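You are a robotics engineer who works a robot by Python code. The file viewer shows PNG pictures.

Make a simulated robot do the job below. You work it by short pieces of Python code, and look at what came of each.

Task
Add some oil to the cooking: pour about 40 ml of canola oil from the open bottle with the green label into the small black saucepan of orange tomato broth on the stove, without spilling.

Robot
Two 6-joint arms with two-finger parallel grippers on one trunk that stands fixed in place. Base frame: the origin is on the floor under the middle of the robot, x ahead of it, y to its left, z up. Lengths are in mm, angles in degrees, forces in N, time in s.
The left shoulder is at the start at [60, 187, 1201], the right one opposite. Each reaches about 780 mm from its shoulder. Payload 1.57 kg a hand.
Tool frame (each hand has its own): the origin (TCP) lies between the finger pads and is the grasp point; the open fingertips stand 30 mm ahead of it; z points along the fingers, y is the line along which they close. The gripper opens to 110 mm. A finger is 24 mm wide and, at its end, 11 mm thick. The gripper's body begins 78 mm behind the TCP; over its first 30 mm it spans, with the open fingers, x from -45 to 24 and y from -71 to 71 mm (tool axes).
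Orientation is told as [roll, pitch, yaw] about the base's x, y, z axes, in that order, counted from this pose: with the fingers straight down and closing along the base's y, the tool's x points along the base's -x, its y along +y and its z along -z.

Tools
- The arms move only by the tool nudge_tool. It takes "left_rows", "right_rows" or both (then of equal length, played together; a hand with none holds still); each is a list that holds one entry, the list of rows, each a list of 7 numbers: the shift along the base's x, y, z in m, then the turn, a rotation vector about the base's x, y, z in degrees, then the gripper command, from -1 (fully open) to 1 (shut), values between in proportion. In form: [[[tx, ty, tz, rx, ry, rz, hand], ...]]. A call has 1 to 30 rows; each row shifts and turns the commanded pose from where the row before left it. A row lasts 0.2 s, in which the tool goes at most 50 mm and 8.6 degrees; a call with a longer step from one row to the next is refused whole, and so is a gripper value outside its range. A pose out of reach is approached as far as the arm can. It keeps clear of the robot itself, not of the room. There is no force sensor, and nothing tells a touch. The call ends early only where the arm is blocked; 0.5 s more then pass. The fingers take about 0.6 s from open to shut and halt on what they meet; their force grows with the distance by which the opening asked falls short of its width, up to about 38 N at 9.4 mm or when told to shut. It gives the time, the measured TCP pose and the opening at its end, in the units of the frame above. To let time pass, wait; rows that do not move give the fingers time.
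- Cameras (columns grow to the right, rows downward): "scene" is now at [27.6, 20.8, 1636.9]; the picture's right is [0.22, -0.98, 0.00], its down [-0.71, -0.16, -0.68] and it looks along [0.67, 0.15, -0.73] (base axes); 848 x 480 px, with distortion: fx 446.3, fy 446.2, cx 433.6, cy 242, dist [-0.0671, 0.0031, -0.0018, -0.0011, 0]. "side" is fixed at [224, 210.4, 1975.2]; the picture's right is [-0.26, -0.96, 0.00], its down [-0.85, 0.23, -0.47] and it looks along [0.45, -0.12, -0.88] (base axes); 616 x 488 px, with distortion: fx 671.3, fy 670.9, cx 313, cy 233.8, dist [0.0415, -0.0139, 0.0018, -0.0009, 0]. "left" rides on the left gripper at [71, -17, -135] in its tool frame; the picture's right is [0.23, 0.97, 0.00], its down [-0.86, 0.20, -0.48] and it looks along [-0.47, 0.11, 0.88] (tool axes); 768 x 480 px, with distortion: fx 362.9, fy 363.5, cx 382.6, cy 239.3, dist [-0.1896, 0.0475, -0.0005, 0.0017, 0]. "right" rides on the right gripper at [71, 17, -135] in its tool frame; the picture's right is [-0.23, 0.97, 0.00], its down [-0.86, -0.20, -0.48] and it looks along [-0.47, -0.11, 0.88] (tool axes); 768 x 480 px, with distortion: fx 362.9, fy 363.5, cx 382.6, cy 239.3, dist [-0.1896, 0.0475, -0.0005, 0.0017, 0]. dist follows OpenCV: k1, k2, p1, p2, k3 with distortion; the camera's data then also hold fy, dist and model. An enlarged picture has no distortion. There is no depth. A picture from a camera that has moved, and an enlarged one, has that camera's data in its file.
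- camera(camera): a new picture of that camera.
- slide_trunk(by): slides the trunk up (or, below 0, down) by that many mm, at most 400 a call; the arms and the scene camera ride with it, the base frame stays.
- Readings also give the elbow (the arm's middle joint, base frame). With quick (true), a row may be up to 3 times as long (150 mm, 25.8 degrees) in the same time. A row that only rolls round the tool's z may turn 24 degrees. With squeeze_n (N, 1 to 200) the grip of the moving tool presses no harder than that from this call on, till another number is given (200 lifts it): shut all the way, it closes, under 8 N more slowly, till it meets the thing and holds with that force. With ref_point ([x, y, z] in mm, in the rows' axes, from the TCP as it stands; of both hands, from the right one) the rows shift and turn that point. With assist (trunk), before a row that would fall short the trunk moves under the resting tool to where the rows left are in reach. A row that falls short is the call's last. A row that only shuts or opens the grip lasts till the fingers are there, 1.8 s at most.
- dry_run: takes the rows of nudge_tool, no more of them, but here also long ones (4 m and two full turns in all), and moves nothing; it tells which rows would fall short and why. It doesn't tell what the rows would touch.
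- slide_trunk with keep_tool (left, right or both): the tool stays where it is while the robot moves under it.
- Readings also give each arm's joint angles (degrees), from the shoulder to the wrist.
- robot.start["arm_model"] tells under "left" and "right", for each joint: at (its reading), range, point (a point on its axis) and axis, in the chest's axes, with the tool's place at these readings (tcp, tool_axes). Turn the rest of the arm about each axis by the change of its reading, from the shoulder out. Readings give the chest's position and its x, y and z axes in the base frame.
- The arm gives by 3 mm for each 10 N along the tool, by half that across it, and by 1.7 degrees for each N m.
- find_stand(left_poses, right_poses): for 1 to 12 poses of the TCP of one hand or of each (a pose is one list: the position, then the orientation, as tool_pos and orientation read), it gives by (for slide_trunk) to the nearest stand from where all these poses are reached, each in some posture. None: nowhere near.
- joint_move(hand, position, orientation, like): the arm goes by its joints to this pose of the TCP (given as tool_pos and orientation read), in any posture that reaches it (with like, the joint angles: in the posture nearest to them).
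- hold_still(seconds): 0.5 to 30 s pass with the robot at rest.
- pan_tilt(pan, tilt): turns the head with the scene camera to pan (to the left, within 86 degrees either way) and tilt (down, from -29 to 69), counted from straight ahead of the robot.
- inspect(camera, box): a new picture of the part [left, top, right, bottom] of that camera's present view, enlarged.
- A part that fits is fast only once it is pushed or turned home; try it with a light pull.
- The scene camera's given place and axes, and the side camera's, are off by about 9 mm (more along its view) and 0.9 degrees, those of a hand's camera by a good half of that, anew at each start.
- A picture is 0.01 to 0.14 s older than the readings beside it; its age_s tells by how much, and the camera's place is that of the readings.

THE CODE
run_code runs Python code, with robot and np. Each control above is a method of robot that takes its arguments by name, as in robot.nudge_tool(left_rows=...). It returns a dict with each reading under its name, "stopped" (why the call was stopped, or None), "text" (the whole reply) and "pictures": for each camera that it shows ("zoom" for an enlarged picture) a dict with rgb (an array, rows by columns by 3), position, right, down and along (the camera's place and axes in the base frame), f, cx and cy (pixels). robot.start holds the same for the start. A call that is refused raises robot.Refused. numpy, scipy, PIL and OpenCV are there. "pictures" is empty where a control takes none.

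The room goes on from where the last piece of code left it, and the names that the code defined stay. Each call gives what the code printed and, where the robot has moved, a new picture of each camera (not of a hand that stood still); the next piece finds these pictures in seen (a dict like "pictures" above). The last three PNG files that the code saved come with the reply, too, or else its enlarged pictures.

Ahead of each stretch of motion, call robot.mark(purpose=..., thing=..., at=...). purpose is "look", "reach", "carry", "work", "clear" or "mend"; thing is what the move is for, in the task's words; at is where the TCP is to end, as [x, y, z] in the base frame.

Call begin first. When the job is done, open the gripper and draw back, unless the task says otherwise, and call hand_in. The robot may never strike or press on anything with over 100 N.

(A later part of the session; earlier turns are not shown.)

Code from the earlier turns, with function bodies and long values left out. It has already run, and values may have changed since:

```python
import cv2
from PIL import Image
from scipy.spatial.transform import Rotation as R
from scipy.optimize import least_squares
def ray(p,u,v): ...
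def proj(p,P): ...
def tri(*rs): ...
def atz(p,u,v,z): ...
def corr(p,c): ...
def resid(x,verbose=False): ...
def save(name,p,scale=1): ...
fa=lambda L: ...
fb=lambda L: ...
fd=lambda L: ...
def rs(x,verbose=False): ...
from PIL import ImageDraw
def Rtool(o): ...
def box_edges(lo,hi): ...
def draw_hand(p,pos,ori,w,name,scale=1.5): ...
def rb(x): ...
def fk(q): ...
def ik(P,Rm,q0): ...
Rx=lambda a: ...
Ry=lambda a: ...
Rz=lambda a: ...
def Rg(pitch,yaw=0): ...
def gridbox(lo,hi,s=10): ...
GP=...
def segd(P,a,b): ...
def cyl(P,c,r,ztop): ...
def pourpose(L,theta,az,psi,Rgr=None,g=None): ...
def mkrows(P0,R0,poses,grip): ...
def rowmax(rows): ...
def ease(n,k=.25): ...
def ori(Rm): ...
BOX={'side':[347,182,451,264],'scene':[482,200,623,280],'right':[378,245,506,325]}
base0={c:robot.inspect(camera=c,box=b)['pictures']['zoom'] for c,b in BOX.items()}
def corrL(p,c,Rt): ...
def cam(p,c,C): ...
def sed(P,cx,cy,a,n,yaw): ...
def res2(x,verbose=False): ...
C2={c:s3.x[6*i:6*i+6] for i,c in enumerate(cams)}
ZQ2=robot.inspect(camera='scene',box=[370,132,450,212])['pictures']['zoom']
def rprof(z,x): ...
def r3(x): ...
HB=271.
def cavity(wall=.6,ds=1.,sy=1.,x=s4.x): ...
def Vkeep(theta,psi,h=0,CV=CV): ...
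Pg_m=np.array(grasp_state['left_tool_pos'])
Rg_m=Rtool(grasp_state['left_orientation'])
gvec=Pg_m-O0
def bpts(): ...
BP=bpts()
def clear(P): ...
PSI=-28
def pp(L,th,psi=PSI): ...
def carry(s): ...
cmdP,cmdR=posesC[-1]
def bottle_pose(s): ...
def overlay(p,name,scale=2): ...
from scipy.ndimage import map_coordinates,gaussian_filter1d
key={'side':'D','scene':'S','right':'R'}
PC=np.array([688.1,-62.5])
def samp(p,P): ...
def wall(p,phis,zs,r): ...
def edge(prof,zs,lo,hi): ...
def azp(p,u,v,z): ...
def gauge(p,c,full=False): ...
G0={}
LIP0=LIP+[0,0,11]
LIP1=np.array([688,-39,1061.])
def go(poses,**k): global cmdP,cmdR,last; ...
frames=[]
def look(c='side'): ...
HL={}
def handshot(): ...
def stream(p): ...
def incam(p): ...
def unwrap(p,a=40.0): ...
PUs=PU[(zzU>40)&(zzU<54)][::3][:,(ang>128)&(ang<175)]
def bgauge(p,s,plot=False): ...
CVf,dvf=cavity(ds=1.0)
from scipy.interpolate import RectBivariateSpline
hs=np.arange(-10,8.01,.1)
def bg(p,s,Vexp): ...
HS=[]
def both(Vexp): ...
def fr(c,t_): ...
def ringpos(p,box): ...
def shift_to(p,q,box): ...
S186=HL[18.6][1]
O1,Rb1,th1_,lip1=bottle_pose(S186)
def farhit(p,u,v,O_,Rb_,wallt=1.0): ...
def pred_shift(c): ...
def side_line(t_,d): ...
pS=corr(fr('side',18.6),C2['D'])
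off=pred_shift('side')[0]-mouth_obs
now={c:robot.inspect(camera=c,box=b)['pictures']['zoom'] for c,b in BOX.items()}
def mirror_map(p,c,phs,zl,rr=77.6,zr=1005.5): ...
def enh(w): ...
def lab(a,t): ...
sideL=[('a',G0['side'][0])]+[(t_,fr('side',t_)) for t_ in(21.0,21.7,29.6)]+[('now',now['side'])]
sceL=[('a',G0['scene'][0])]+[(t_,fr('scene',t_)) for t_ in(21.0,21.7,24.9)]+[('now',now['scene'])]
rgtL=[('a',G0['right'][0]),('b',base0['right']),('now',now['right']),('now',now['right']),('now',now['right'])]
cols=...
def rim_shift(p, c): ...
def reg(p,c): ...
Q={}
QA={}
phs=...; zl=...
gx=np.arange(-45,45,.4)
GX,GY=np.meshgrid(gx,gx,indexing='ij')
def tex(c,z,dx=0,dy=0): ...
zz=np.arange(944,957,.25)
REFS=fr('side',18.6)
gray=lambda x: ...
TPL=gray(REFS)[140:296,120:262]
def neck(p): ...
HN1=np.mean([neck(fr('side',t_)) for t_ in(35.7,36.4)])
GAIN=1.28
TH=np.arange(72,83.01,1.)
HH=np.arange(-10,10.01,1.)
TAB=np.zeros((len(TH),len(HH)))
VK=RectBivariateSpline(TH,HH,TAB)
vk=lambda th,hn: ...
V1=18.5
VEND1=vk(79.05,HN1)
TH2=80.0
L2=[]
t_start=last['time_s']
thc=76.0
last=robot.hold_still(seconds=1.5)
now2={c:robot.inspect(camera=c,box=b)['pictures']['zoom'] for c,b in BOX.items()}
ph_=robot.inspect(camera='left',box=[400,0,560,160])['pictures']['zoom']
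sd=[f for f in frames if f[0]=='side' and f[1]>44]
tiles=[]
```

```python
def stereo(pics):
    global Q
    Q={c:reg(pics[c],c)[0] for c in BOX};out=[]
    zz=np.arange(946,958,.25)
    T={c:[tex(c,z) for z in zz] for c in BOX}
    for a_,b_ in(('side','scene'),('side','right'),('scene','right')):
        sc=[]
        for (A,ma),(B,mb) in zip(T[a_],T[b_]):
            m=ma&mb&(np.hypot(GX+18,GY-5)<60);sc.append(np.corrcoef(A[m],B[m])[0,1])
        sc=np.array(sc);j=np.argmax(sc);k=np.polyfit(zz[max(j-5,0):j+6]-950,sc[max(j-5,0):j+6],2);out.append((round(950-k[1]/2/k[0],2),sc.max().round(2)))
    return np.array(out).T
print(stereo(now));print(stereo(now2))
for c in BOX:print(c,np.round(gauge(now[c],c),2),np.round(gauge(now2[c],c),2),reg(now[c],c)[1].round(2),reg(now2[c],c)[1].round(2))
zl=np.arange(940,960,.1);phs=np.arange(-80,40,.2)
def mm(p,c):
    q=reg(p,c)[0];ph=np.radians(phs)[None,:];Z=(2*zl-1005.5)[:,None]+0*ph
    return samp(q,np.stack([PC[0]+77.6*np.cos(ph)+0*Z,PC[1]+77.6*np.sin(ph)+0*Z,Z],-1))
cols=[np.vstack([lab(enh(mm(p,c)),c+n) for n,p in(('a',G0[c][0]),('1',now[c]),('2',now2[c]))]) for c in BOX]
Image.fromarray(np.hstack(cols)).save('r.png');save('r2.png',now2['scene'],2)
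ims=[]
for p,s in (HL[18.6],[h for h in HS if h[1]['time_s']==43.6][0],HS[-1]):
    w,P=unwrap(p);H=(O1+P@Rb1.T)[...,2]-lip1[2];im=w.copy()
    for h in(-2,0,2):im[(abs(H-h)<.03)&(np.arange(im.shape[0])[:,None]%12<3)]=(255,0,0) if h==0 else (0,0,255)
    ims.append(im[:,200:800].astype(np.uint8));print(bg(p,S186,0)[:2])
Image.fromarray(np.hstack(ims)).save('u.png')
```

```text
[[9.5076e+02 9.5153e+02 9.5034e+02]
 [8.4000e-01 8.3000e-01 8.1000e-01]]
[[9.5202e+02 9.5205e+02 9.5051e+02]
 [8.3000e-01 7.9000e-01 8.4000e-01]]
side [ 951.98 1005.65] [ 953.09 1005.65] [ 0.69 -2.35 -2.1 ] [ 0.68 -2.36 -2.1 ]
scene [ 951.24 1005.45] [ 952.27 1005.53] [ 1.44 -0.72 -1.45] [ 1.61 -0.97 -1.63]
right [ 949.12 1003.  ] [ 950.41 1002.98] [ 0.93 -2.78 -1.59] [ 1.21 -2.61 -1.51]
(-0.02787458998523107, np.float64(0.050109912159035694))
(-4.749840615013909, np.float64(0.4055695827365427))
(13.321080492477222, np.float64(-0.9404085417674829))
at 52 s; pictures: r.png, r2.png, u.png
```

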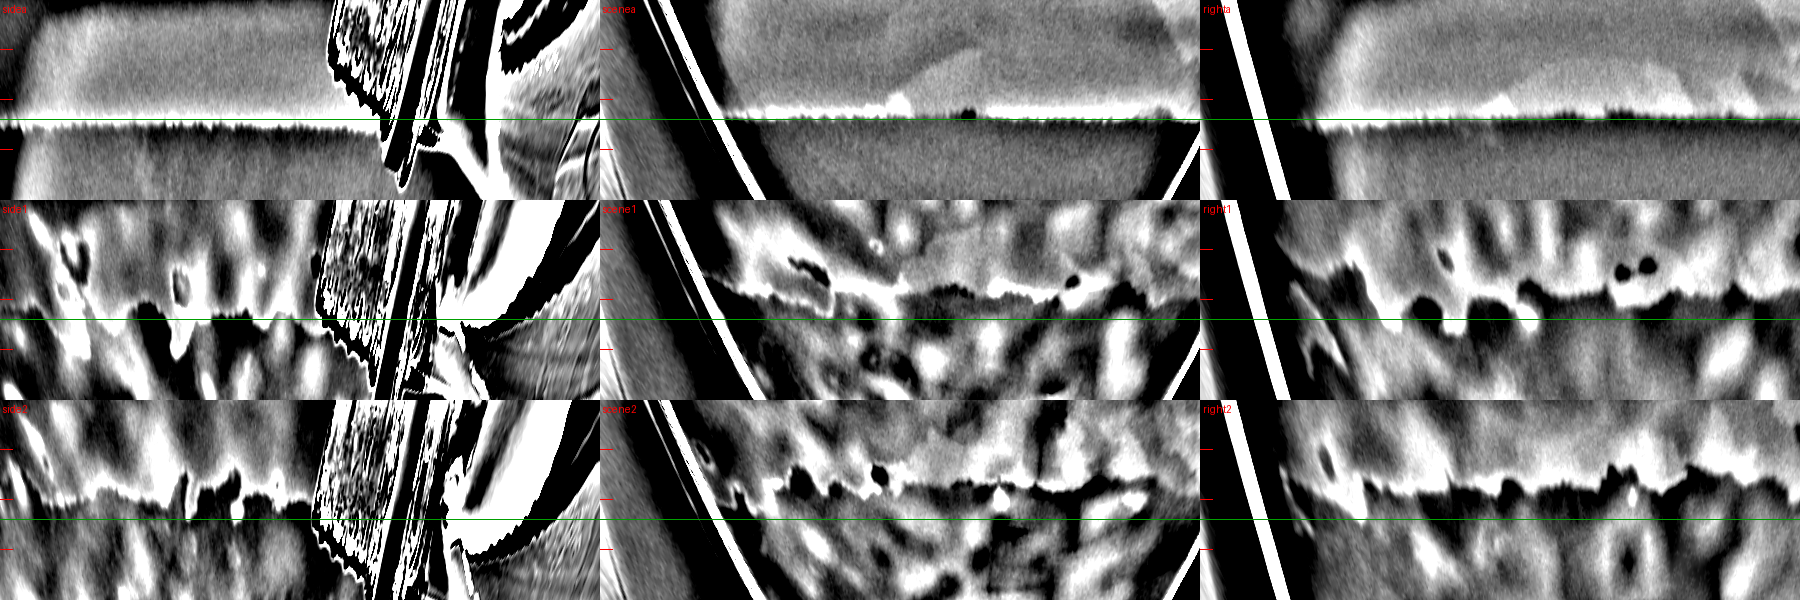

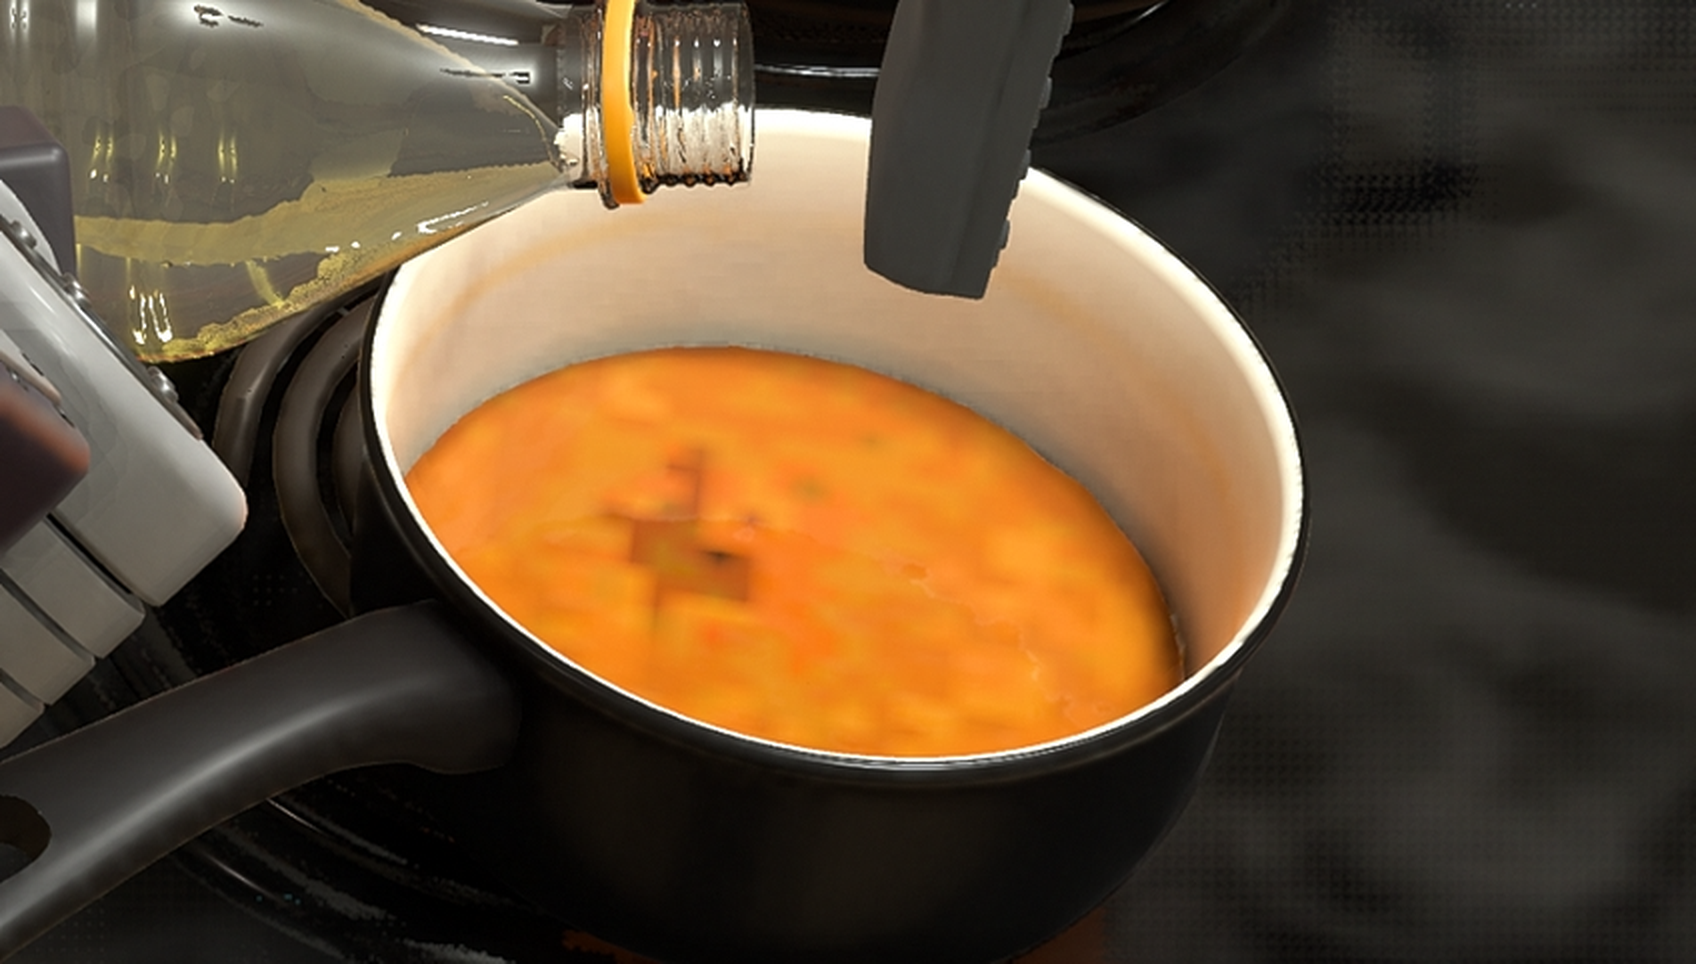

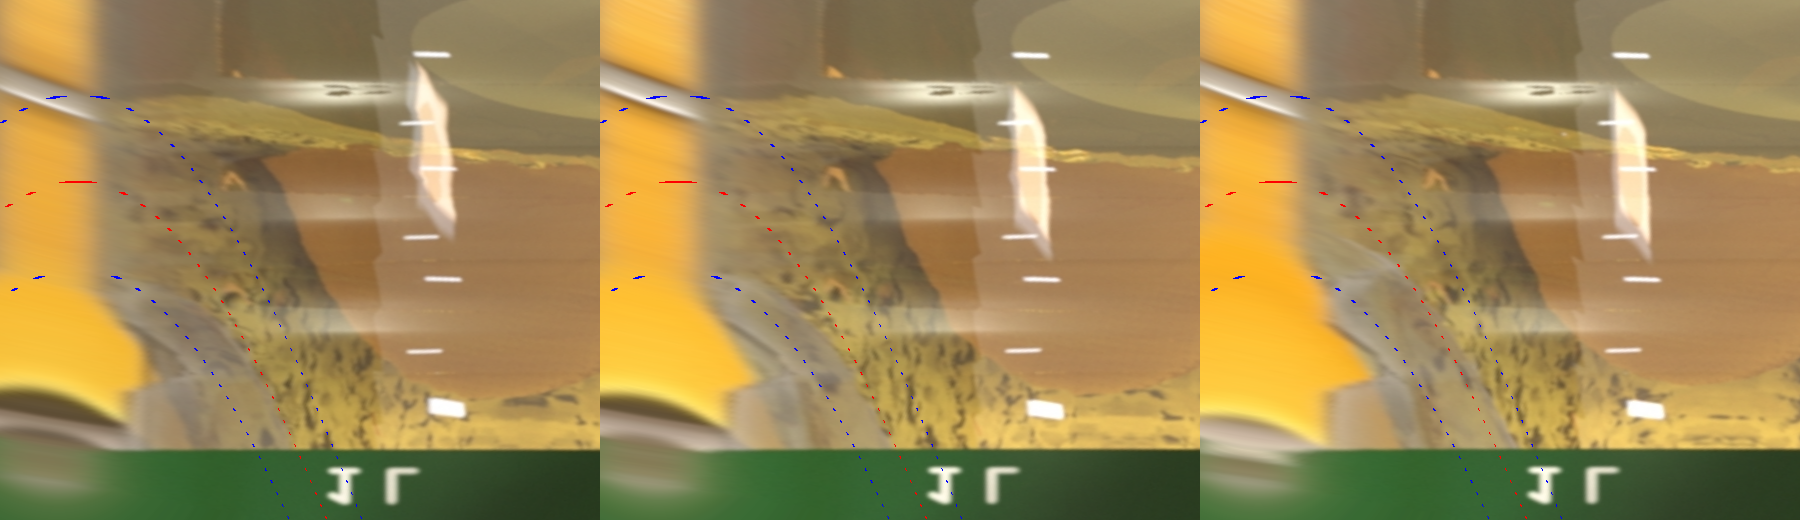

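```python
def far186(p,s):
    h=bg(p,s,{True:5,False:30}[s['time_s']<22]) if False else None
    O_,Rb_,th_,lip_=bottle_pose(s)
    H=(O_+PUs@Rb_.T)[...,2]-lip_[2];w=samp(incam(p),PUs);q=w[...,2]/(w[...,0]+w[...,1])*2
    prof=np.array([np.interp(hs,H[i][::-1],q[i][::-1]) for i in range(len(H))]).mean(0);g=gaussian_filter1d(prof,3,order=1)
    he=3 if th_>78 else(0 if th_>76.5 else -4.2)
    j=np.argmax(np.where(abs(hs-he)<2.6,g,-1));sl=slice(max(j-6,0),j+7);wg=np.clip(g[sl]-g[j]*.4,0,None);h=(hs[sl]*wg).sum()/wg.sum()
    row=len(H)//2;k=np.interp(h,H[row][::-1],np.arange(H.shape[1])[::-1]);P=PUs[row,int(k)]*(1-k%1)+PUs[row,min(int(k)+1,H.shape[1]-1)]*(k%1)
    return (O1+Rb1@P)[2]-lip1[2],P
allh={s['time_s']:(p,s) for p,s in list(HS)+list(HL.values())}
sidef={f[1]:f[2] for f in frames if f[0]=='side'};sidef[52.5]=now2['side']
cmdth=lambda t:76.7 if t<19 else 78.7 if t<30 else 79.1 if t<37 else 76 if t<44 else 80 if t<50 else 76
ST={}
for t_ in sorted(allh):
    if t_ in sidef:
        hf,P=far186(*allh[t_]);ST[t_]=(cmdth(t_),bottle_pose(allh[t_][1])[2],neck(sidef[t_]),hf);print(t_,np.round(ST[t_],2),P.round(1))
LN,LF=38*np.pi/180,224*np.pi/180/np.sin(np.radians(77))
ts=[18.6,21.7,28.2,36.4,43.6,49.7,52.5];grp=[0,1,1,2,3,4,5]
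def fit(x,verbose=False):
    gn,gf,on,of,dth=x[:5];th=x[5:11];V=np.r_[0,x[11:15]];V=np.array([0,V[1],V[2],V[3],V[3]+.8,V[4],V[4]+.8]);r=[(gn-1.1)/.15,(gf-1.05)/.12,(V[1]-1.5)/1.5]
    for i,t_ in enumerate(ts):
        c_,rd,hn,hf=ST[t_];T=th[grp[i]]
        if i!=2:r+=[(T-c_-dth)/.13,(T-rd)/.14]
        hl=np.interp(959.6-V[i],VK(T,hs)[0],hs)
        r+=[(gn*(hl-(T-76.77)*LN)+on-hn)/.25,(gf*(hl-(T-76.77)*LF)+of-hf)/(.8 if t_==21.7 else .3)]
    if verbose:print(np.round(r,1))
    return np.array(r)
s6=least_squares(fit,[1.1,1.05,0,0,-.2,76.6,78.4,78.9,75.8,79.7,75.8,1.5,10,22,38]);fit(s6.x,True)
print(s6.x.round(2));print(np.sqrt(np.diag(np.linalg.inv(s6.jac.T@s6.jac))).round(2))
```

```text
18.6 [7.670e+01 7.677e+01 2.100e-01 5.000e-02] [-36.6  24.9  47. ]
21.7 [78.7  78.29  3.38 -2.69] [-38.1  20.9  47. ]
24.9 [78.7  78.29  3.37 -3.82] [-38.6  19.3  47. ]
28.2 [78.7  78.29  2.79 -4.17] [-38.7  18.9  47. ]
28.9 [78.7  78.29  2.44 -4.28] [-38.7  18.7  47. ]
29.6 [78.7  78.29  2.02 -4.27] [-38.7  18.7  47. ]
30.2 [79.1  78.99  3.15 -4.25] [-38.7  18.8  47. ]
30.9 [79.1  78.99  3.14 -4.82] [-38.9  18.   47. ]
31.6 [79.1  78.99  2.97 -4.91] [-38.9  17.9  47. ]
32.3 [79.1  78.99  2.98 -5.24] [-39.   17.5  47. ]
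33.0 [79.1  78.99  2.98 -5.55] [-39.  17.  47.]
33.7 [79.1  78.99  2.97 -5.74] [-39.1  16.8  47. ]
34.3 [79.1  78.99  2.92 -5.78] [-39.1  16.8  47. ]
35.0 [79.1  78.99  2.85 -5.91] [-39.1  16.6  47. ]
35.7 [79.1  78.99  2.68 -5.99] [-39.1  16.5  47. ]
36.4 [79.1  78.99  2.73 -6.15] [-39.2  16.3  47. ]
39.1 [76.   75.79 -3.56  0.44] [-36.3  25.5  47. ]
40.6 [76.   75.79 -3.6   0.43] [-36.3  25.5  47. ]
42.1 [76.   75.79 -3.55  0.43] [-36.3  25.5  47. ]
43.6 [76.   75.79 -3.55  0.42] [-36.3  25.5  47. ]
44.9 [80.   79.62  3.89 -6.41] [-39.2  15.9  47. ]
45.6 [80.   79.62  3.66 -6.89] [-39.3  15.3  47. ]
46.3 [80.   79.62  3.21 -7.06] [-39.3  15.1  47. ]
47.0 [80.   79.62  3.26 -7.23] [-39.4  14.9  47. ]
47.7 [80.   79.62  2.92 -7.33] [-39.4  14.8  47. ]
48.4 [80.   79.62  2.67 -7.35] [-39.4  14.8  47. ]
49.0 [80.   79.62  2.62 -7.38] [-39.4  14.7  47. ]
49.7 [80.   79.62  2.56 -7.42] [-39.4  14.7  47. ]
52.5 [76.   75.73 -5.   -0.88] [-37.2  23.4  47. ]
[ 0.3  0.3 -0.2  1.5 -0.7 -0.3  0.7 -0.   1.3 -0.1 -0.7 -0.7  0.8  0.9
  0.1  0.   1.4 -0.3 -0.4 -0.2 -1.  -1.6 -0.3  1.  -1.1 -0.6 -0.1  0.3
 -0.5]
[ 1.140e+00  1.090e+00  2.500e-01  3.000e-02 -2.200e-01  7.668e+01
  7.848e+01  7.900e+01  7.574e+01  7.957e+01  7.571e+01  1.250e+00
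  1.041e+01  2.246e+01  3.731e+01]
[0.05 0.05 0.2  0.24 0.08 0.09 0.08 0.09 0.09 0.09 0.09 1.42 3.28 2.79
 3.05]
at 52 s; pictures: none, as the robot has not moved
```

```python
La=LIP1+[0,0,3]
dense=[pp(La+(LIP0-La)*s,76-6*s)[:2] for s in np.linspace(0,1,30)[:-1]]+[carry(s)[:2] for s in np.linspace(1,0,300)]
dP=np.array([d[0] for d in dense]);dR=R.from_matrix([d[1] for d in dense])
step=np.hypot(np.linalg.norm(np.diff(dP,axis=0),axis=1)/12,(dR[1:]*dR[:-1].inv()).magnitude()*180/np.pi/5.5);cum=np.r_[0,np.cumsum(step)]
from scipy.spatial.transform import Slerp
N=28;t=(np.arange(N)+.5)/N;v=np.sin(np.pi/2*np.minimum(1,np.minimum(t/.15,(1-t)/.25+.05)));sv=np.cumsum(v)/v.sum()*cum[-1];sv[-1]=cum[-1]
sl=Slerp(cum,dR);posesB=[(np.array([np.interp(s,cum,dP[:,k]) for k in range(3)]),sl(s).as_matrix()) for s in sv]
worst={}
for P,Rm in posesB[:-5]:
    Rb_=Rm@Rg_m.T;O_=P-Rb_@gvec
    for nm,c_ in(('bottle',clear(BP@Rb_.T+O_)),('hand',clear(GP@Rm.T+P))):
        for k,v_ in c_.items():worst[nm,k]=min(worst.get((nm,k),999),v_)
print(worst);print([p[0].round(1).tolist() for p in posesB[-7:]]);print(rowmax(mkrows(cmdP,cmdR,posesB,1)))
assert min(worst.values())>=12
robot.mark(purpose='carry',thing='canola oil bottle back to its place on the counter',at=[float(v) for v in Pg_m.round(0)])
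r=go(posesB);print(r['text'])
U1=robot.inspect(camera='scene',box=[370,132,450,212])['pictures']['zoom']
U2=robot.inspect(camera='side',box=[175,212,277,330])['pictures']['zoom']
U3=robot.inspect(camera='left',box=[230,60,580,340])['pictures']['zoom']
save('q1.png',U3,1.5);save('q2.png',{'rgb':U1['rgb'][:,230:620]},2.2);save('q3.png',U2,2)
```

```text
{('bottle', 'pan'): 19, ('bottle', 'handle'): 43, ('bottle', 'bowl'): 17, ('bottle', 'top'): 28, ('hand', 'pan'): 68, ('hand', 'handle'): 22, ('hand', 'bowl'): 26, ('hand', 'top'): 33}
[[678.6, 226.5, 1046.5], [678.3, 229.1, 1037.8], [678.3, 229.7, 1028.8], [678.3, 229.7, 1020.9], [678.3, 229.7, 1014.7], [678.3, 229.7, 1010.6], [678.3, 229.7, 1008.6]]
(np.float64(9.1), np.float64(4.1))
time_s: 58.9
left_tool_pos: [676.8, 230.2, 1009.0]
left_orientation: [0.0, -67.9, 0.1]
left_gripper_width: 76.3
left_joint angles: [6.1, 58.9, 0.0, 98.1, -7.8, -45.2, 3.2]
left_elbow: [317.4, 216.2, 1321.1]
right_tool_pos: [398.2, -90.3, 1343.3]
right_orientation: [-0.2, 0.1, 0.0]
right_gripper_width: 110.0
right_joint angles: [-16.1, 20.1, 0.0, 46.9, -0.1, 113.0, 16.1]
right_elbow: [184.9, -149.4, 1458.1]
left joints allow a turn about the tool's z of: [170.0, -170.0]
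trunk travel left (down, up): [-729.0, 261.0]
chest position: [3.3, 0.2, 1201.0]
chest axes: [[1.0, 0.0, -0.0029], [0.0, 1.0, -0.0008], [0.0029, 0.0008, 1.0]]
head pan, tilt: [12.6, 46.8]
at 59 s; pictures: scene, left, side, q1.png, q2.png, q3.png
```

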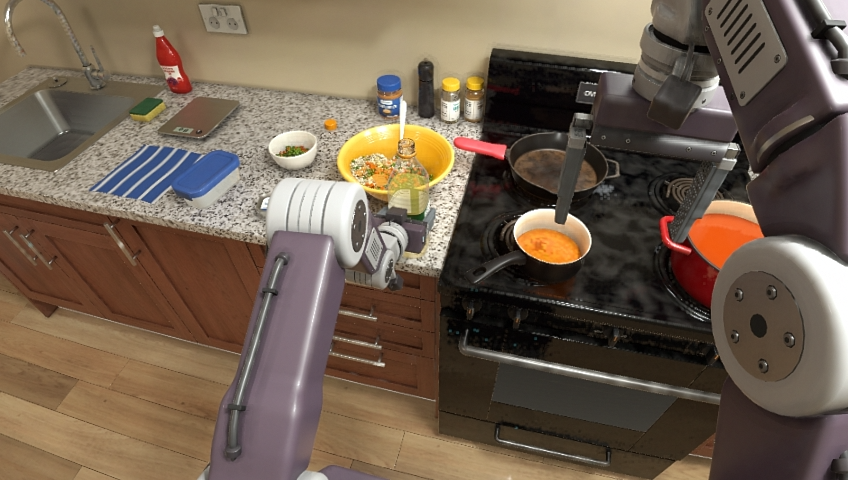

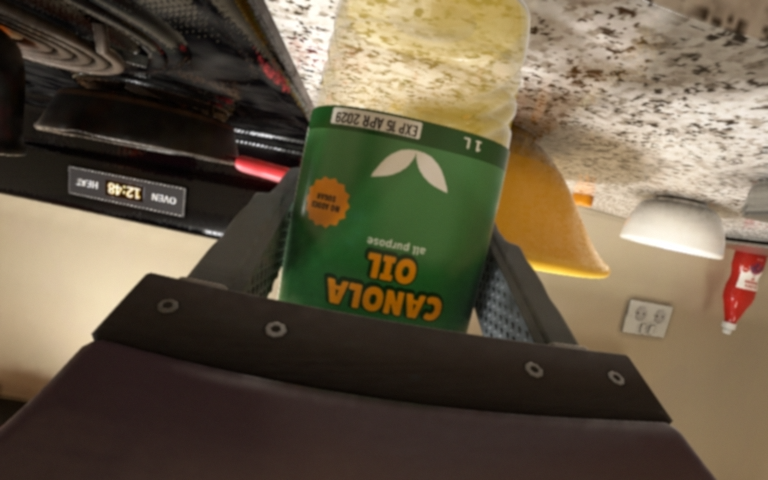

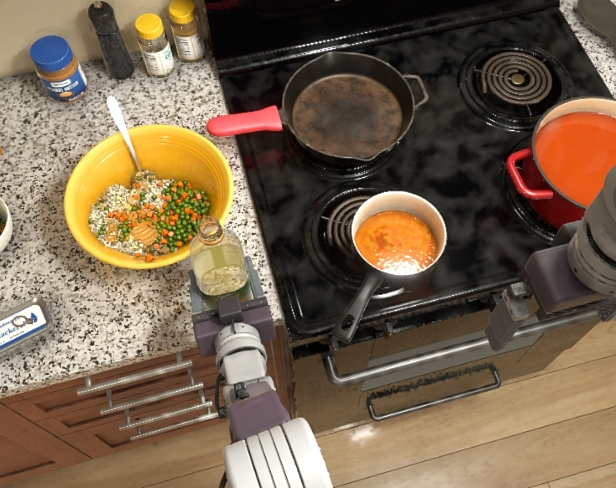

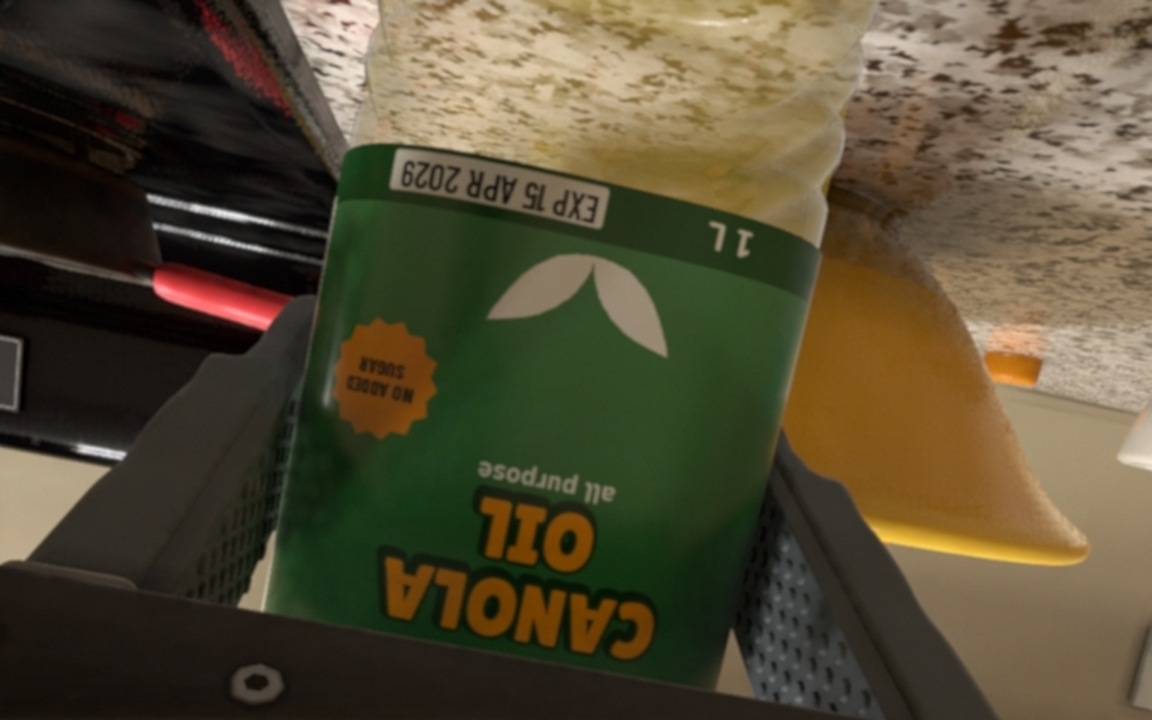

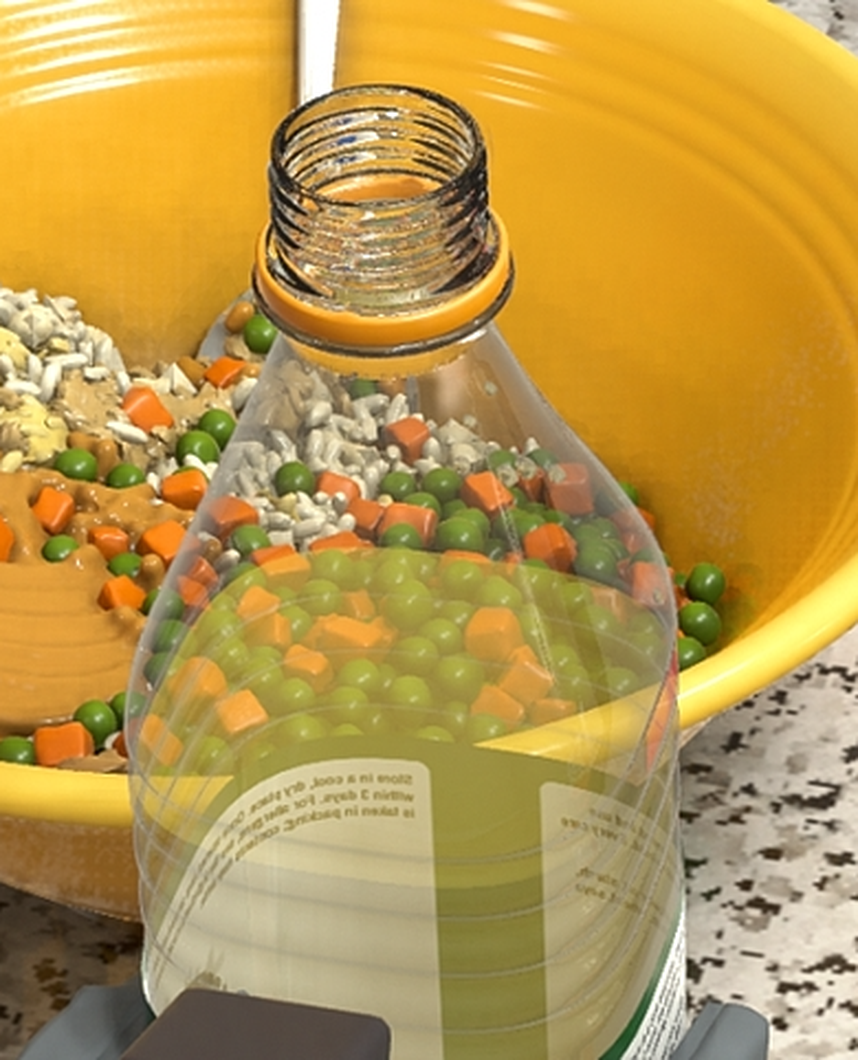

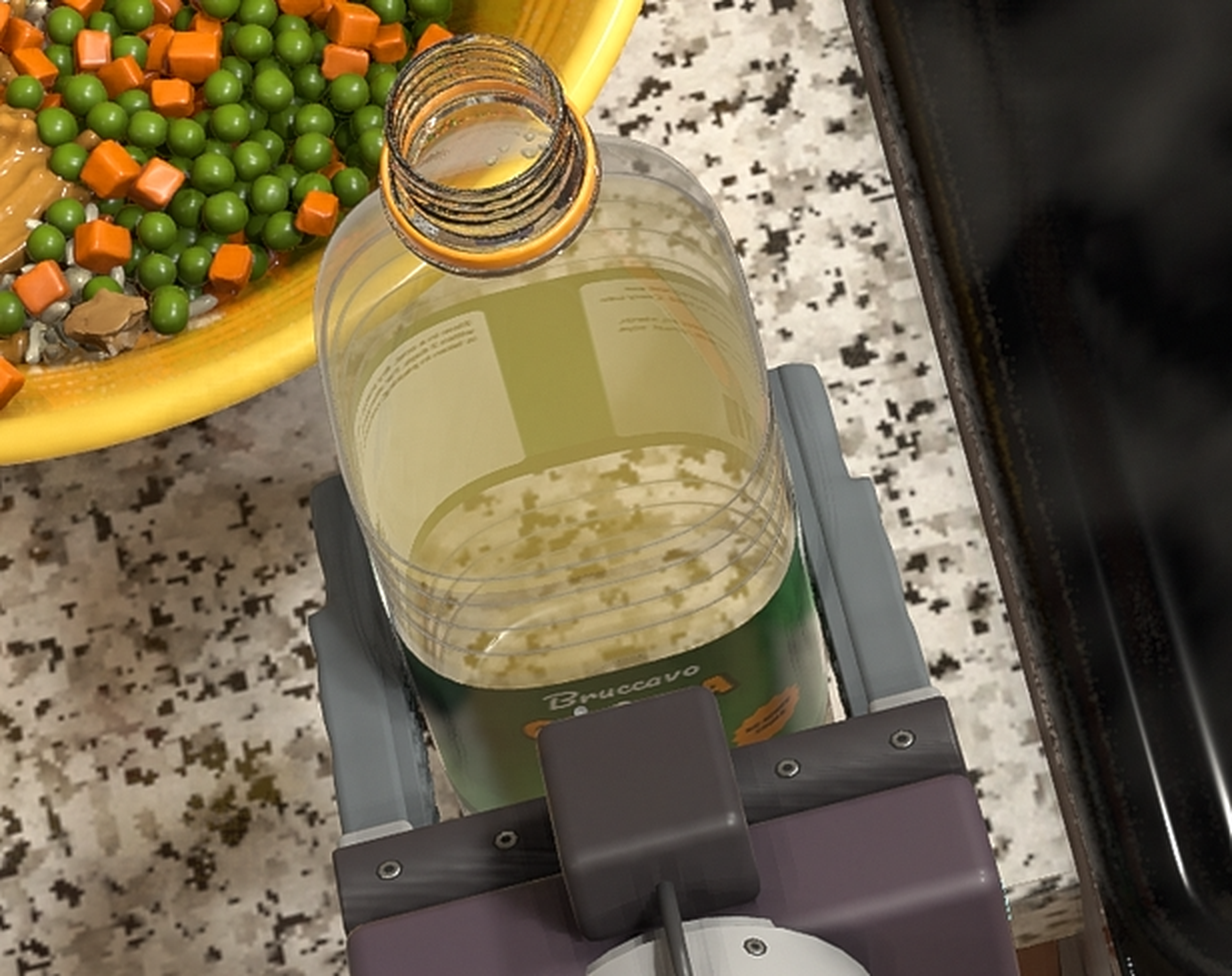

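```python
for nm,p,L in(('before',ZQ2,[(400,502,717.5),(440,843,640.5)]),('after',U1,[(400,547,717.5),(440,885,640.5)])):
    q=corr(p,C2['S']);print(nm,[round(float((lambda o,d:(o+d*(xx-o[0])/d[0])[2])(*ray(q,u/2.2+230,v/2.2))),1) for u,v,xx in L])
Pr=np.array([560,230,1065.]);Rr=Rg(34)
poses=[(cmdP,cmdR)]*2+[(cmdP+(Pr-cmdP)*s,R.from_rotvec(R.from_matrix(Rr@cmdR.T).as_rotvec()*s).as_matrix()@cmdR) for s in ease(8,.35)]
rows=mkrows(cmdP,cmdR,poses,-1);print(rowmax(rows))
d=robot.dry_run(left_rows=[rows]);print(d['text']);assert 'every row is in reach' in d['text']
robot.mark(purpose='clear',thing='canola oil bottle',at=[560,230,1065])
last=robot.nudge_tool(left_rows=[rows]);print(last['text']);cmdP,cmdR=poses[-1]
F1=robot.inspect(camera='left',box=[270,180,470,335])['pictures']['zoom']
F2=robot.inspect(camera='side',box=[170,160,470,360])['pictures']['zoom']
F3=robot.inspect(camera='scene',box=[370,130,620,310])['pictures']['zoom']
save('f1.png',F1);save('f2.png',F2,2);save('f3.png',F3,1.6)
```

```text
before [1090.8, 1092.6]
after [1082.1, 1084.8]
(np.float64(21.8), np.float64(2.0))
every row is in reach
time_s: 62.2
left_tool_pos: [558.0, 229.2, 1064.6]
left_orientation: [-0.5, -56.1, 0.2]
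left_gripper_width: 109.9
left_joint angles: [8.3, 32.2, 0.0, 127.7, -12.2, -36.3, 5.3]
left_elbow: [237.4, 211.2, 1425.6]
right_tool_pos: [398.1, -89.6, 1342.7]
right_orientation: [-0.2, 0.1, 0.0]
right_gripper_width: 110.0
right_joint angles: [-16.0, 20.4, 0.0, 46.5, -0.1, 113.1, 16.0]
right_elbow: [184.5, -151.4, 1456.1]
left joints allow a turn about the tool's z of: [170.0, -160.0]
trunk travel left (down, up): [-729.0, 261.0]
chest position: [0.6, -0.1, 1201.5]
chest axes: [[1.0, 0.0, -0.0013], [0.0, 1.0, -0.0004], [0.0013, 0.0004, 1.0]]
head pan, tilt: [12.6, 46.8]
at 62 s; pictures: scene, left, side, f1.png, f2.png, f3.png
```

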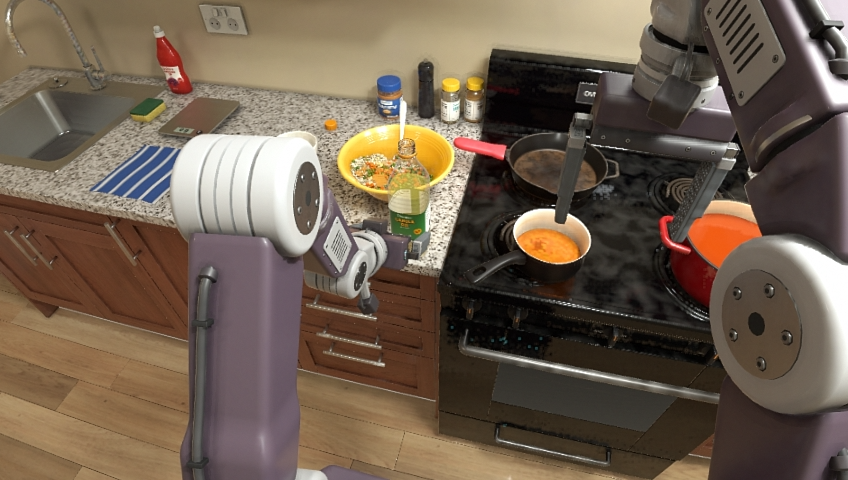

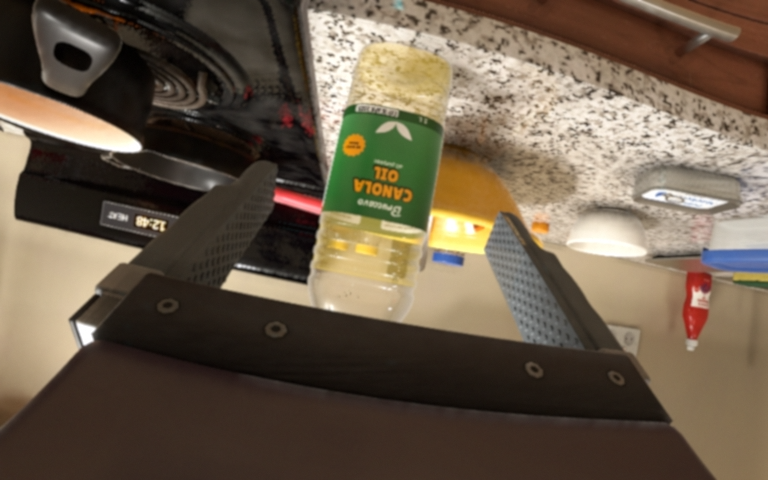

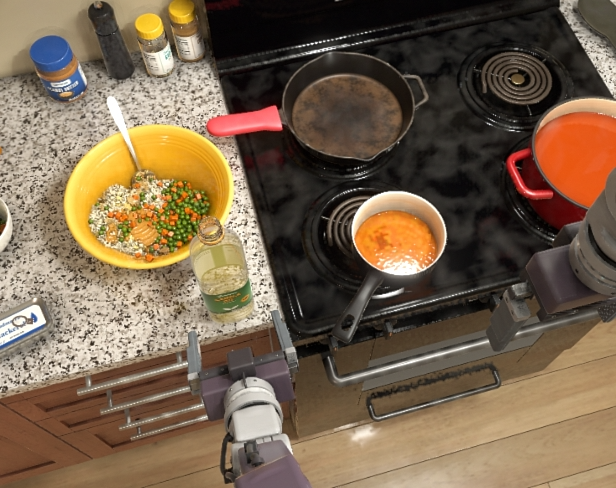

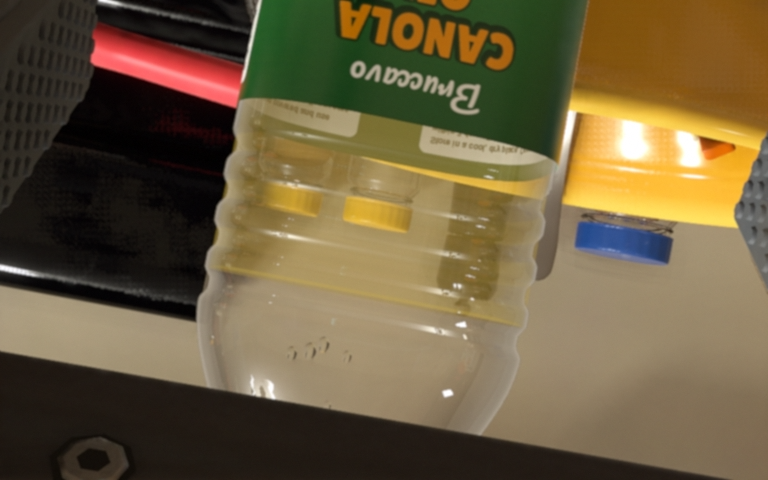

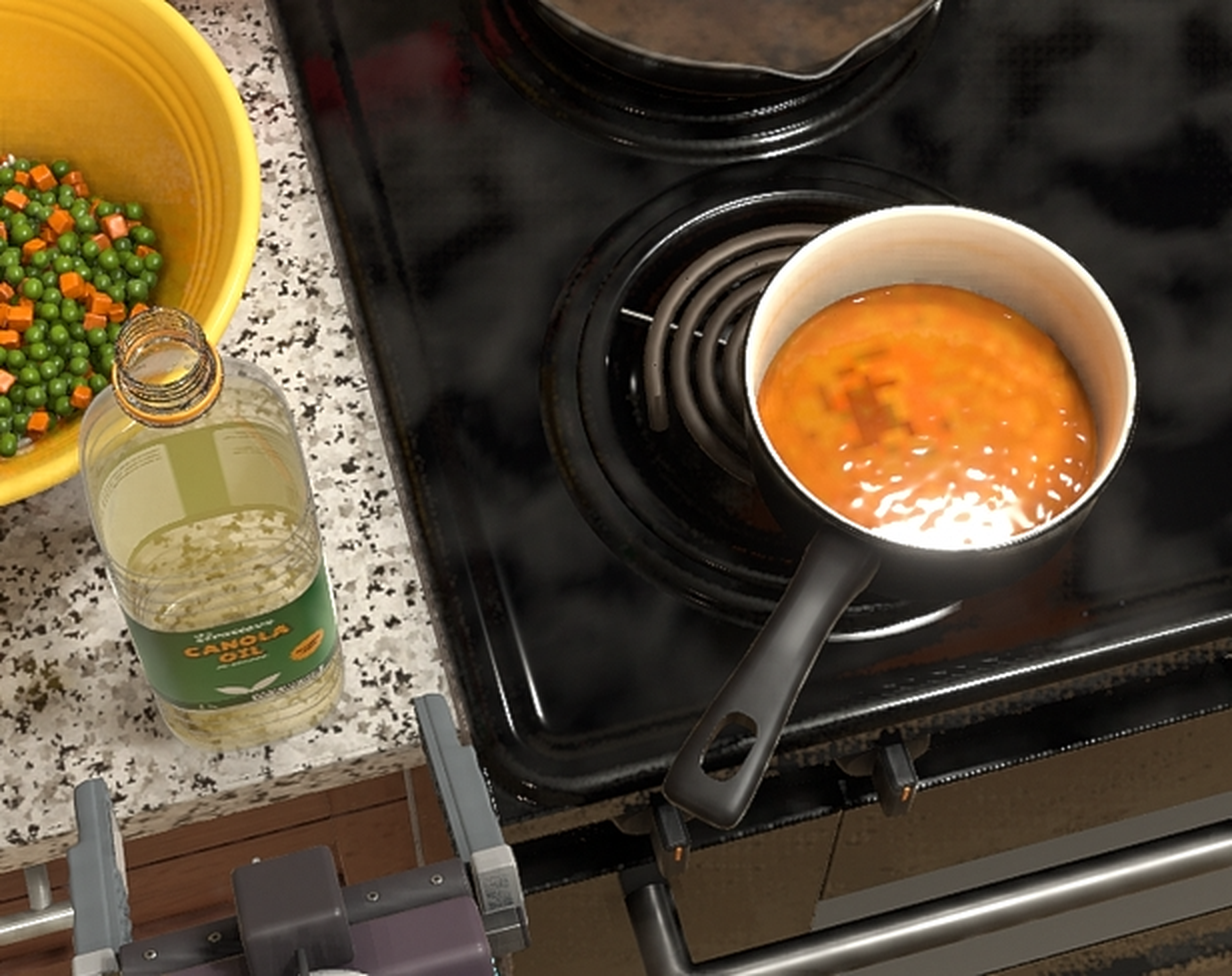

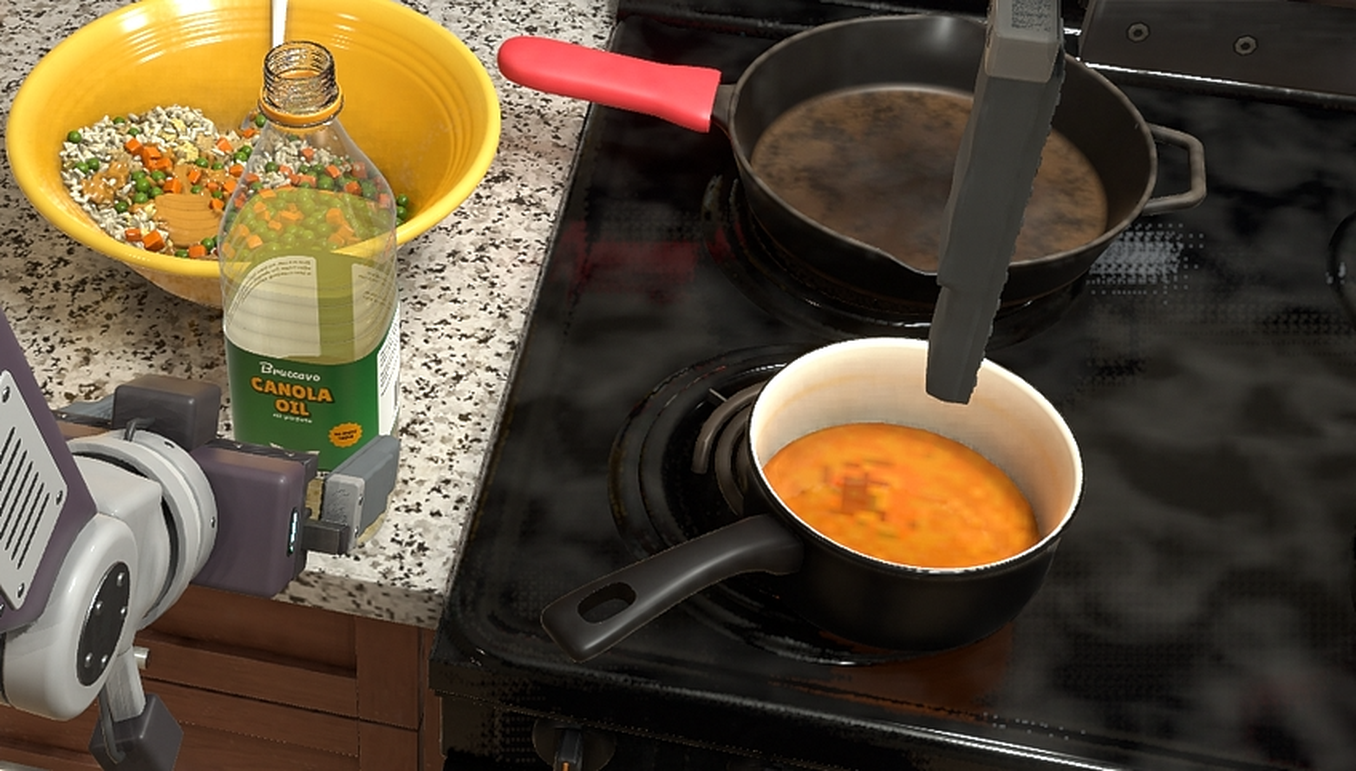

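Request:
hand_in()

```text
Handed in.
```

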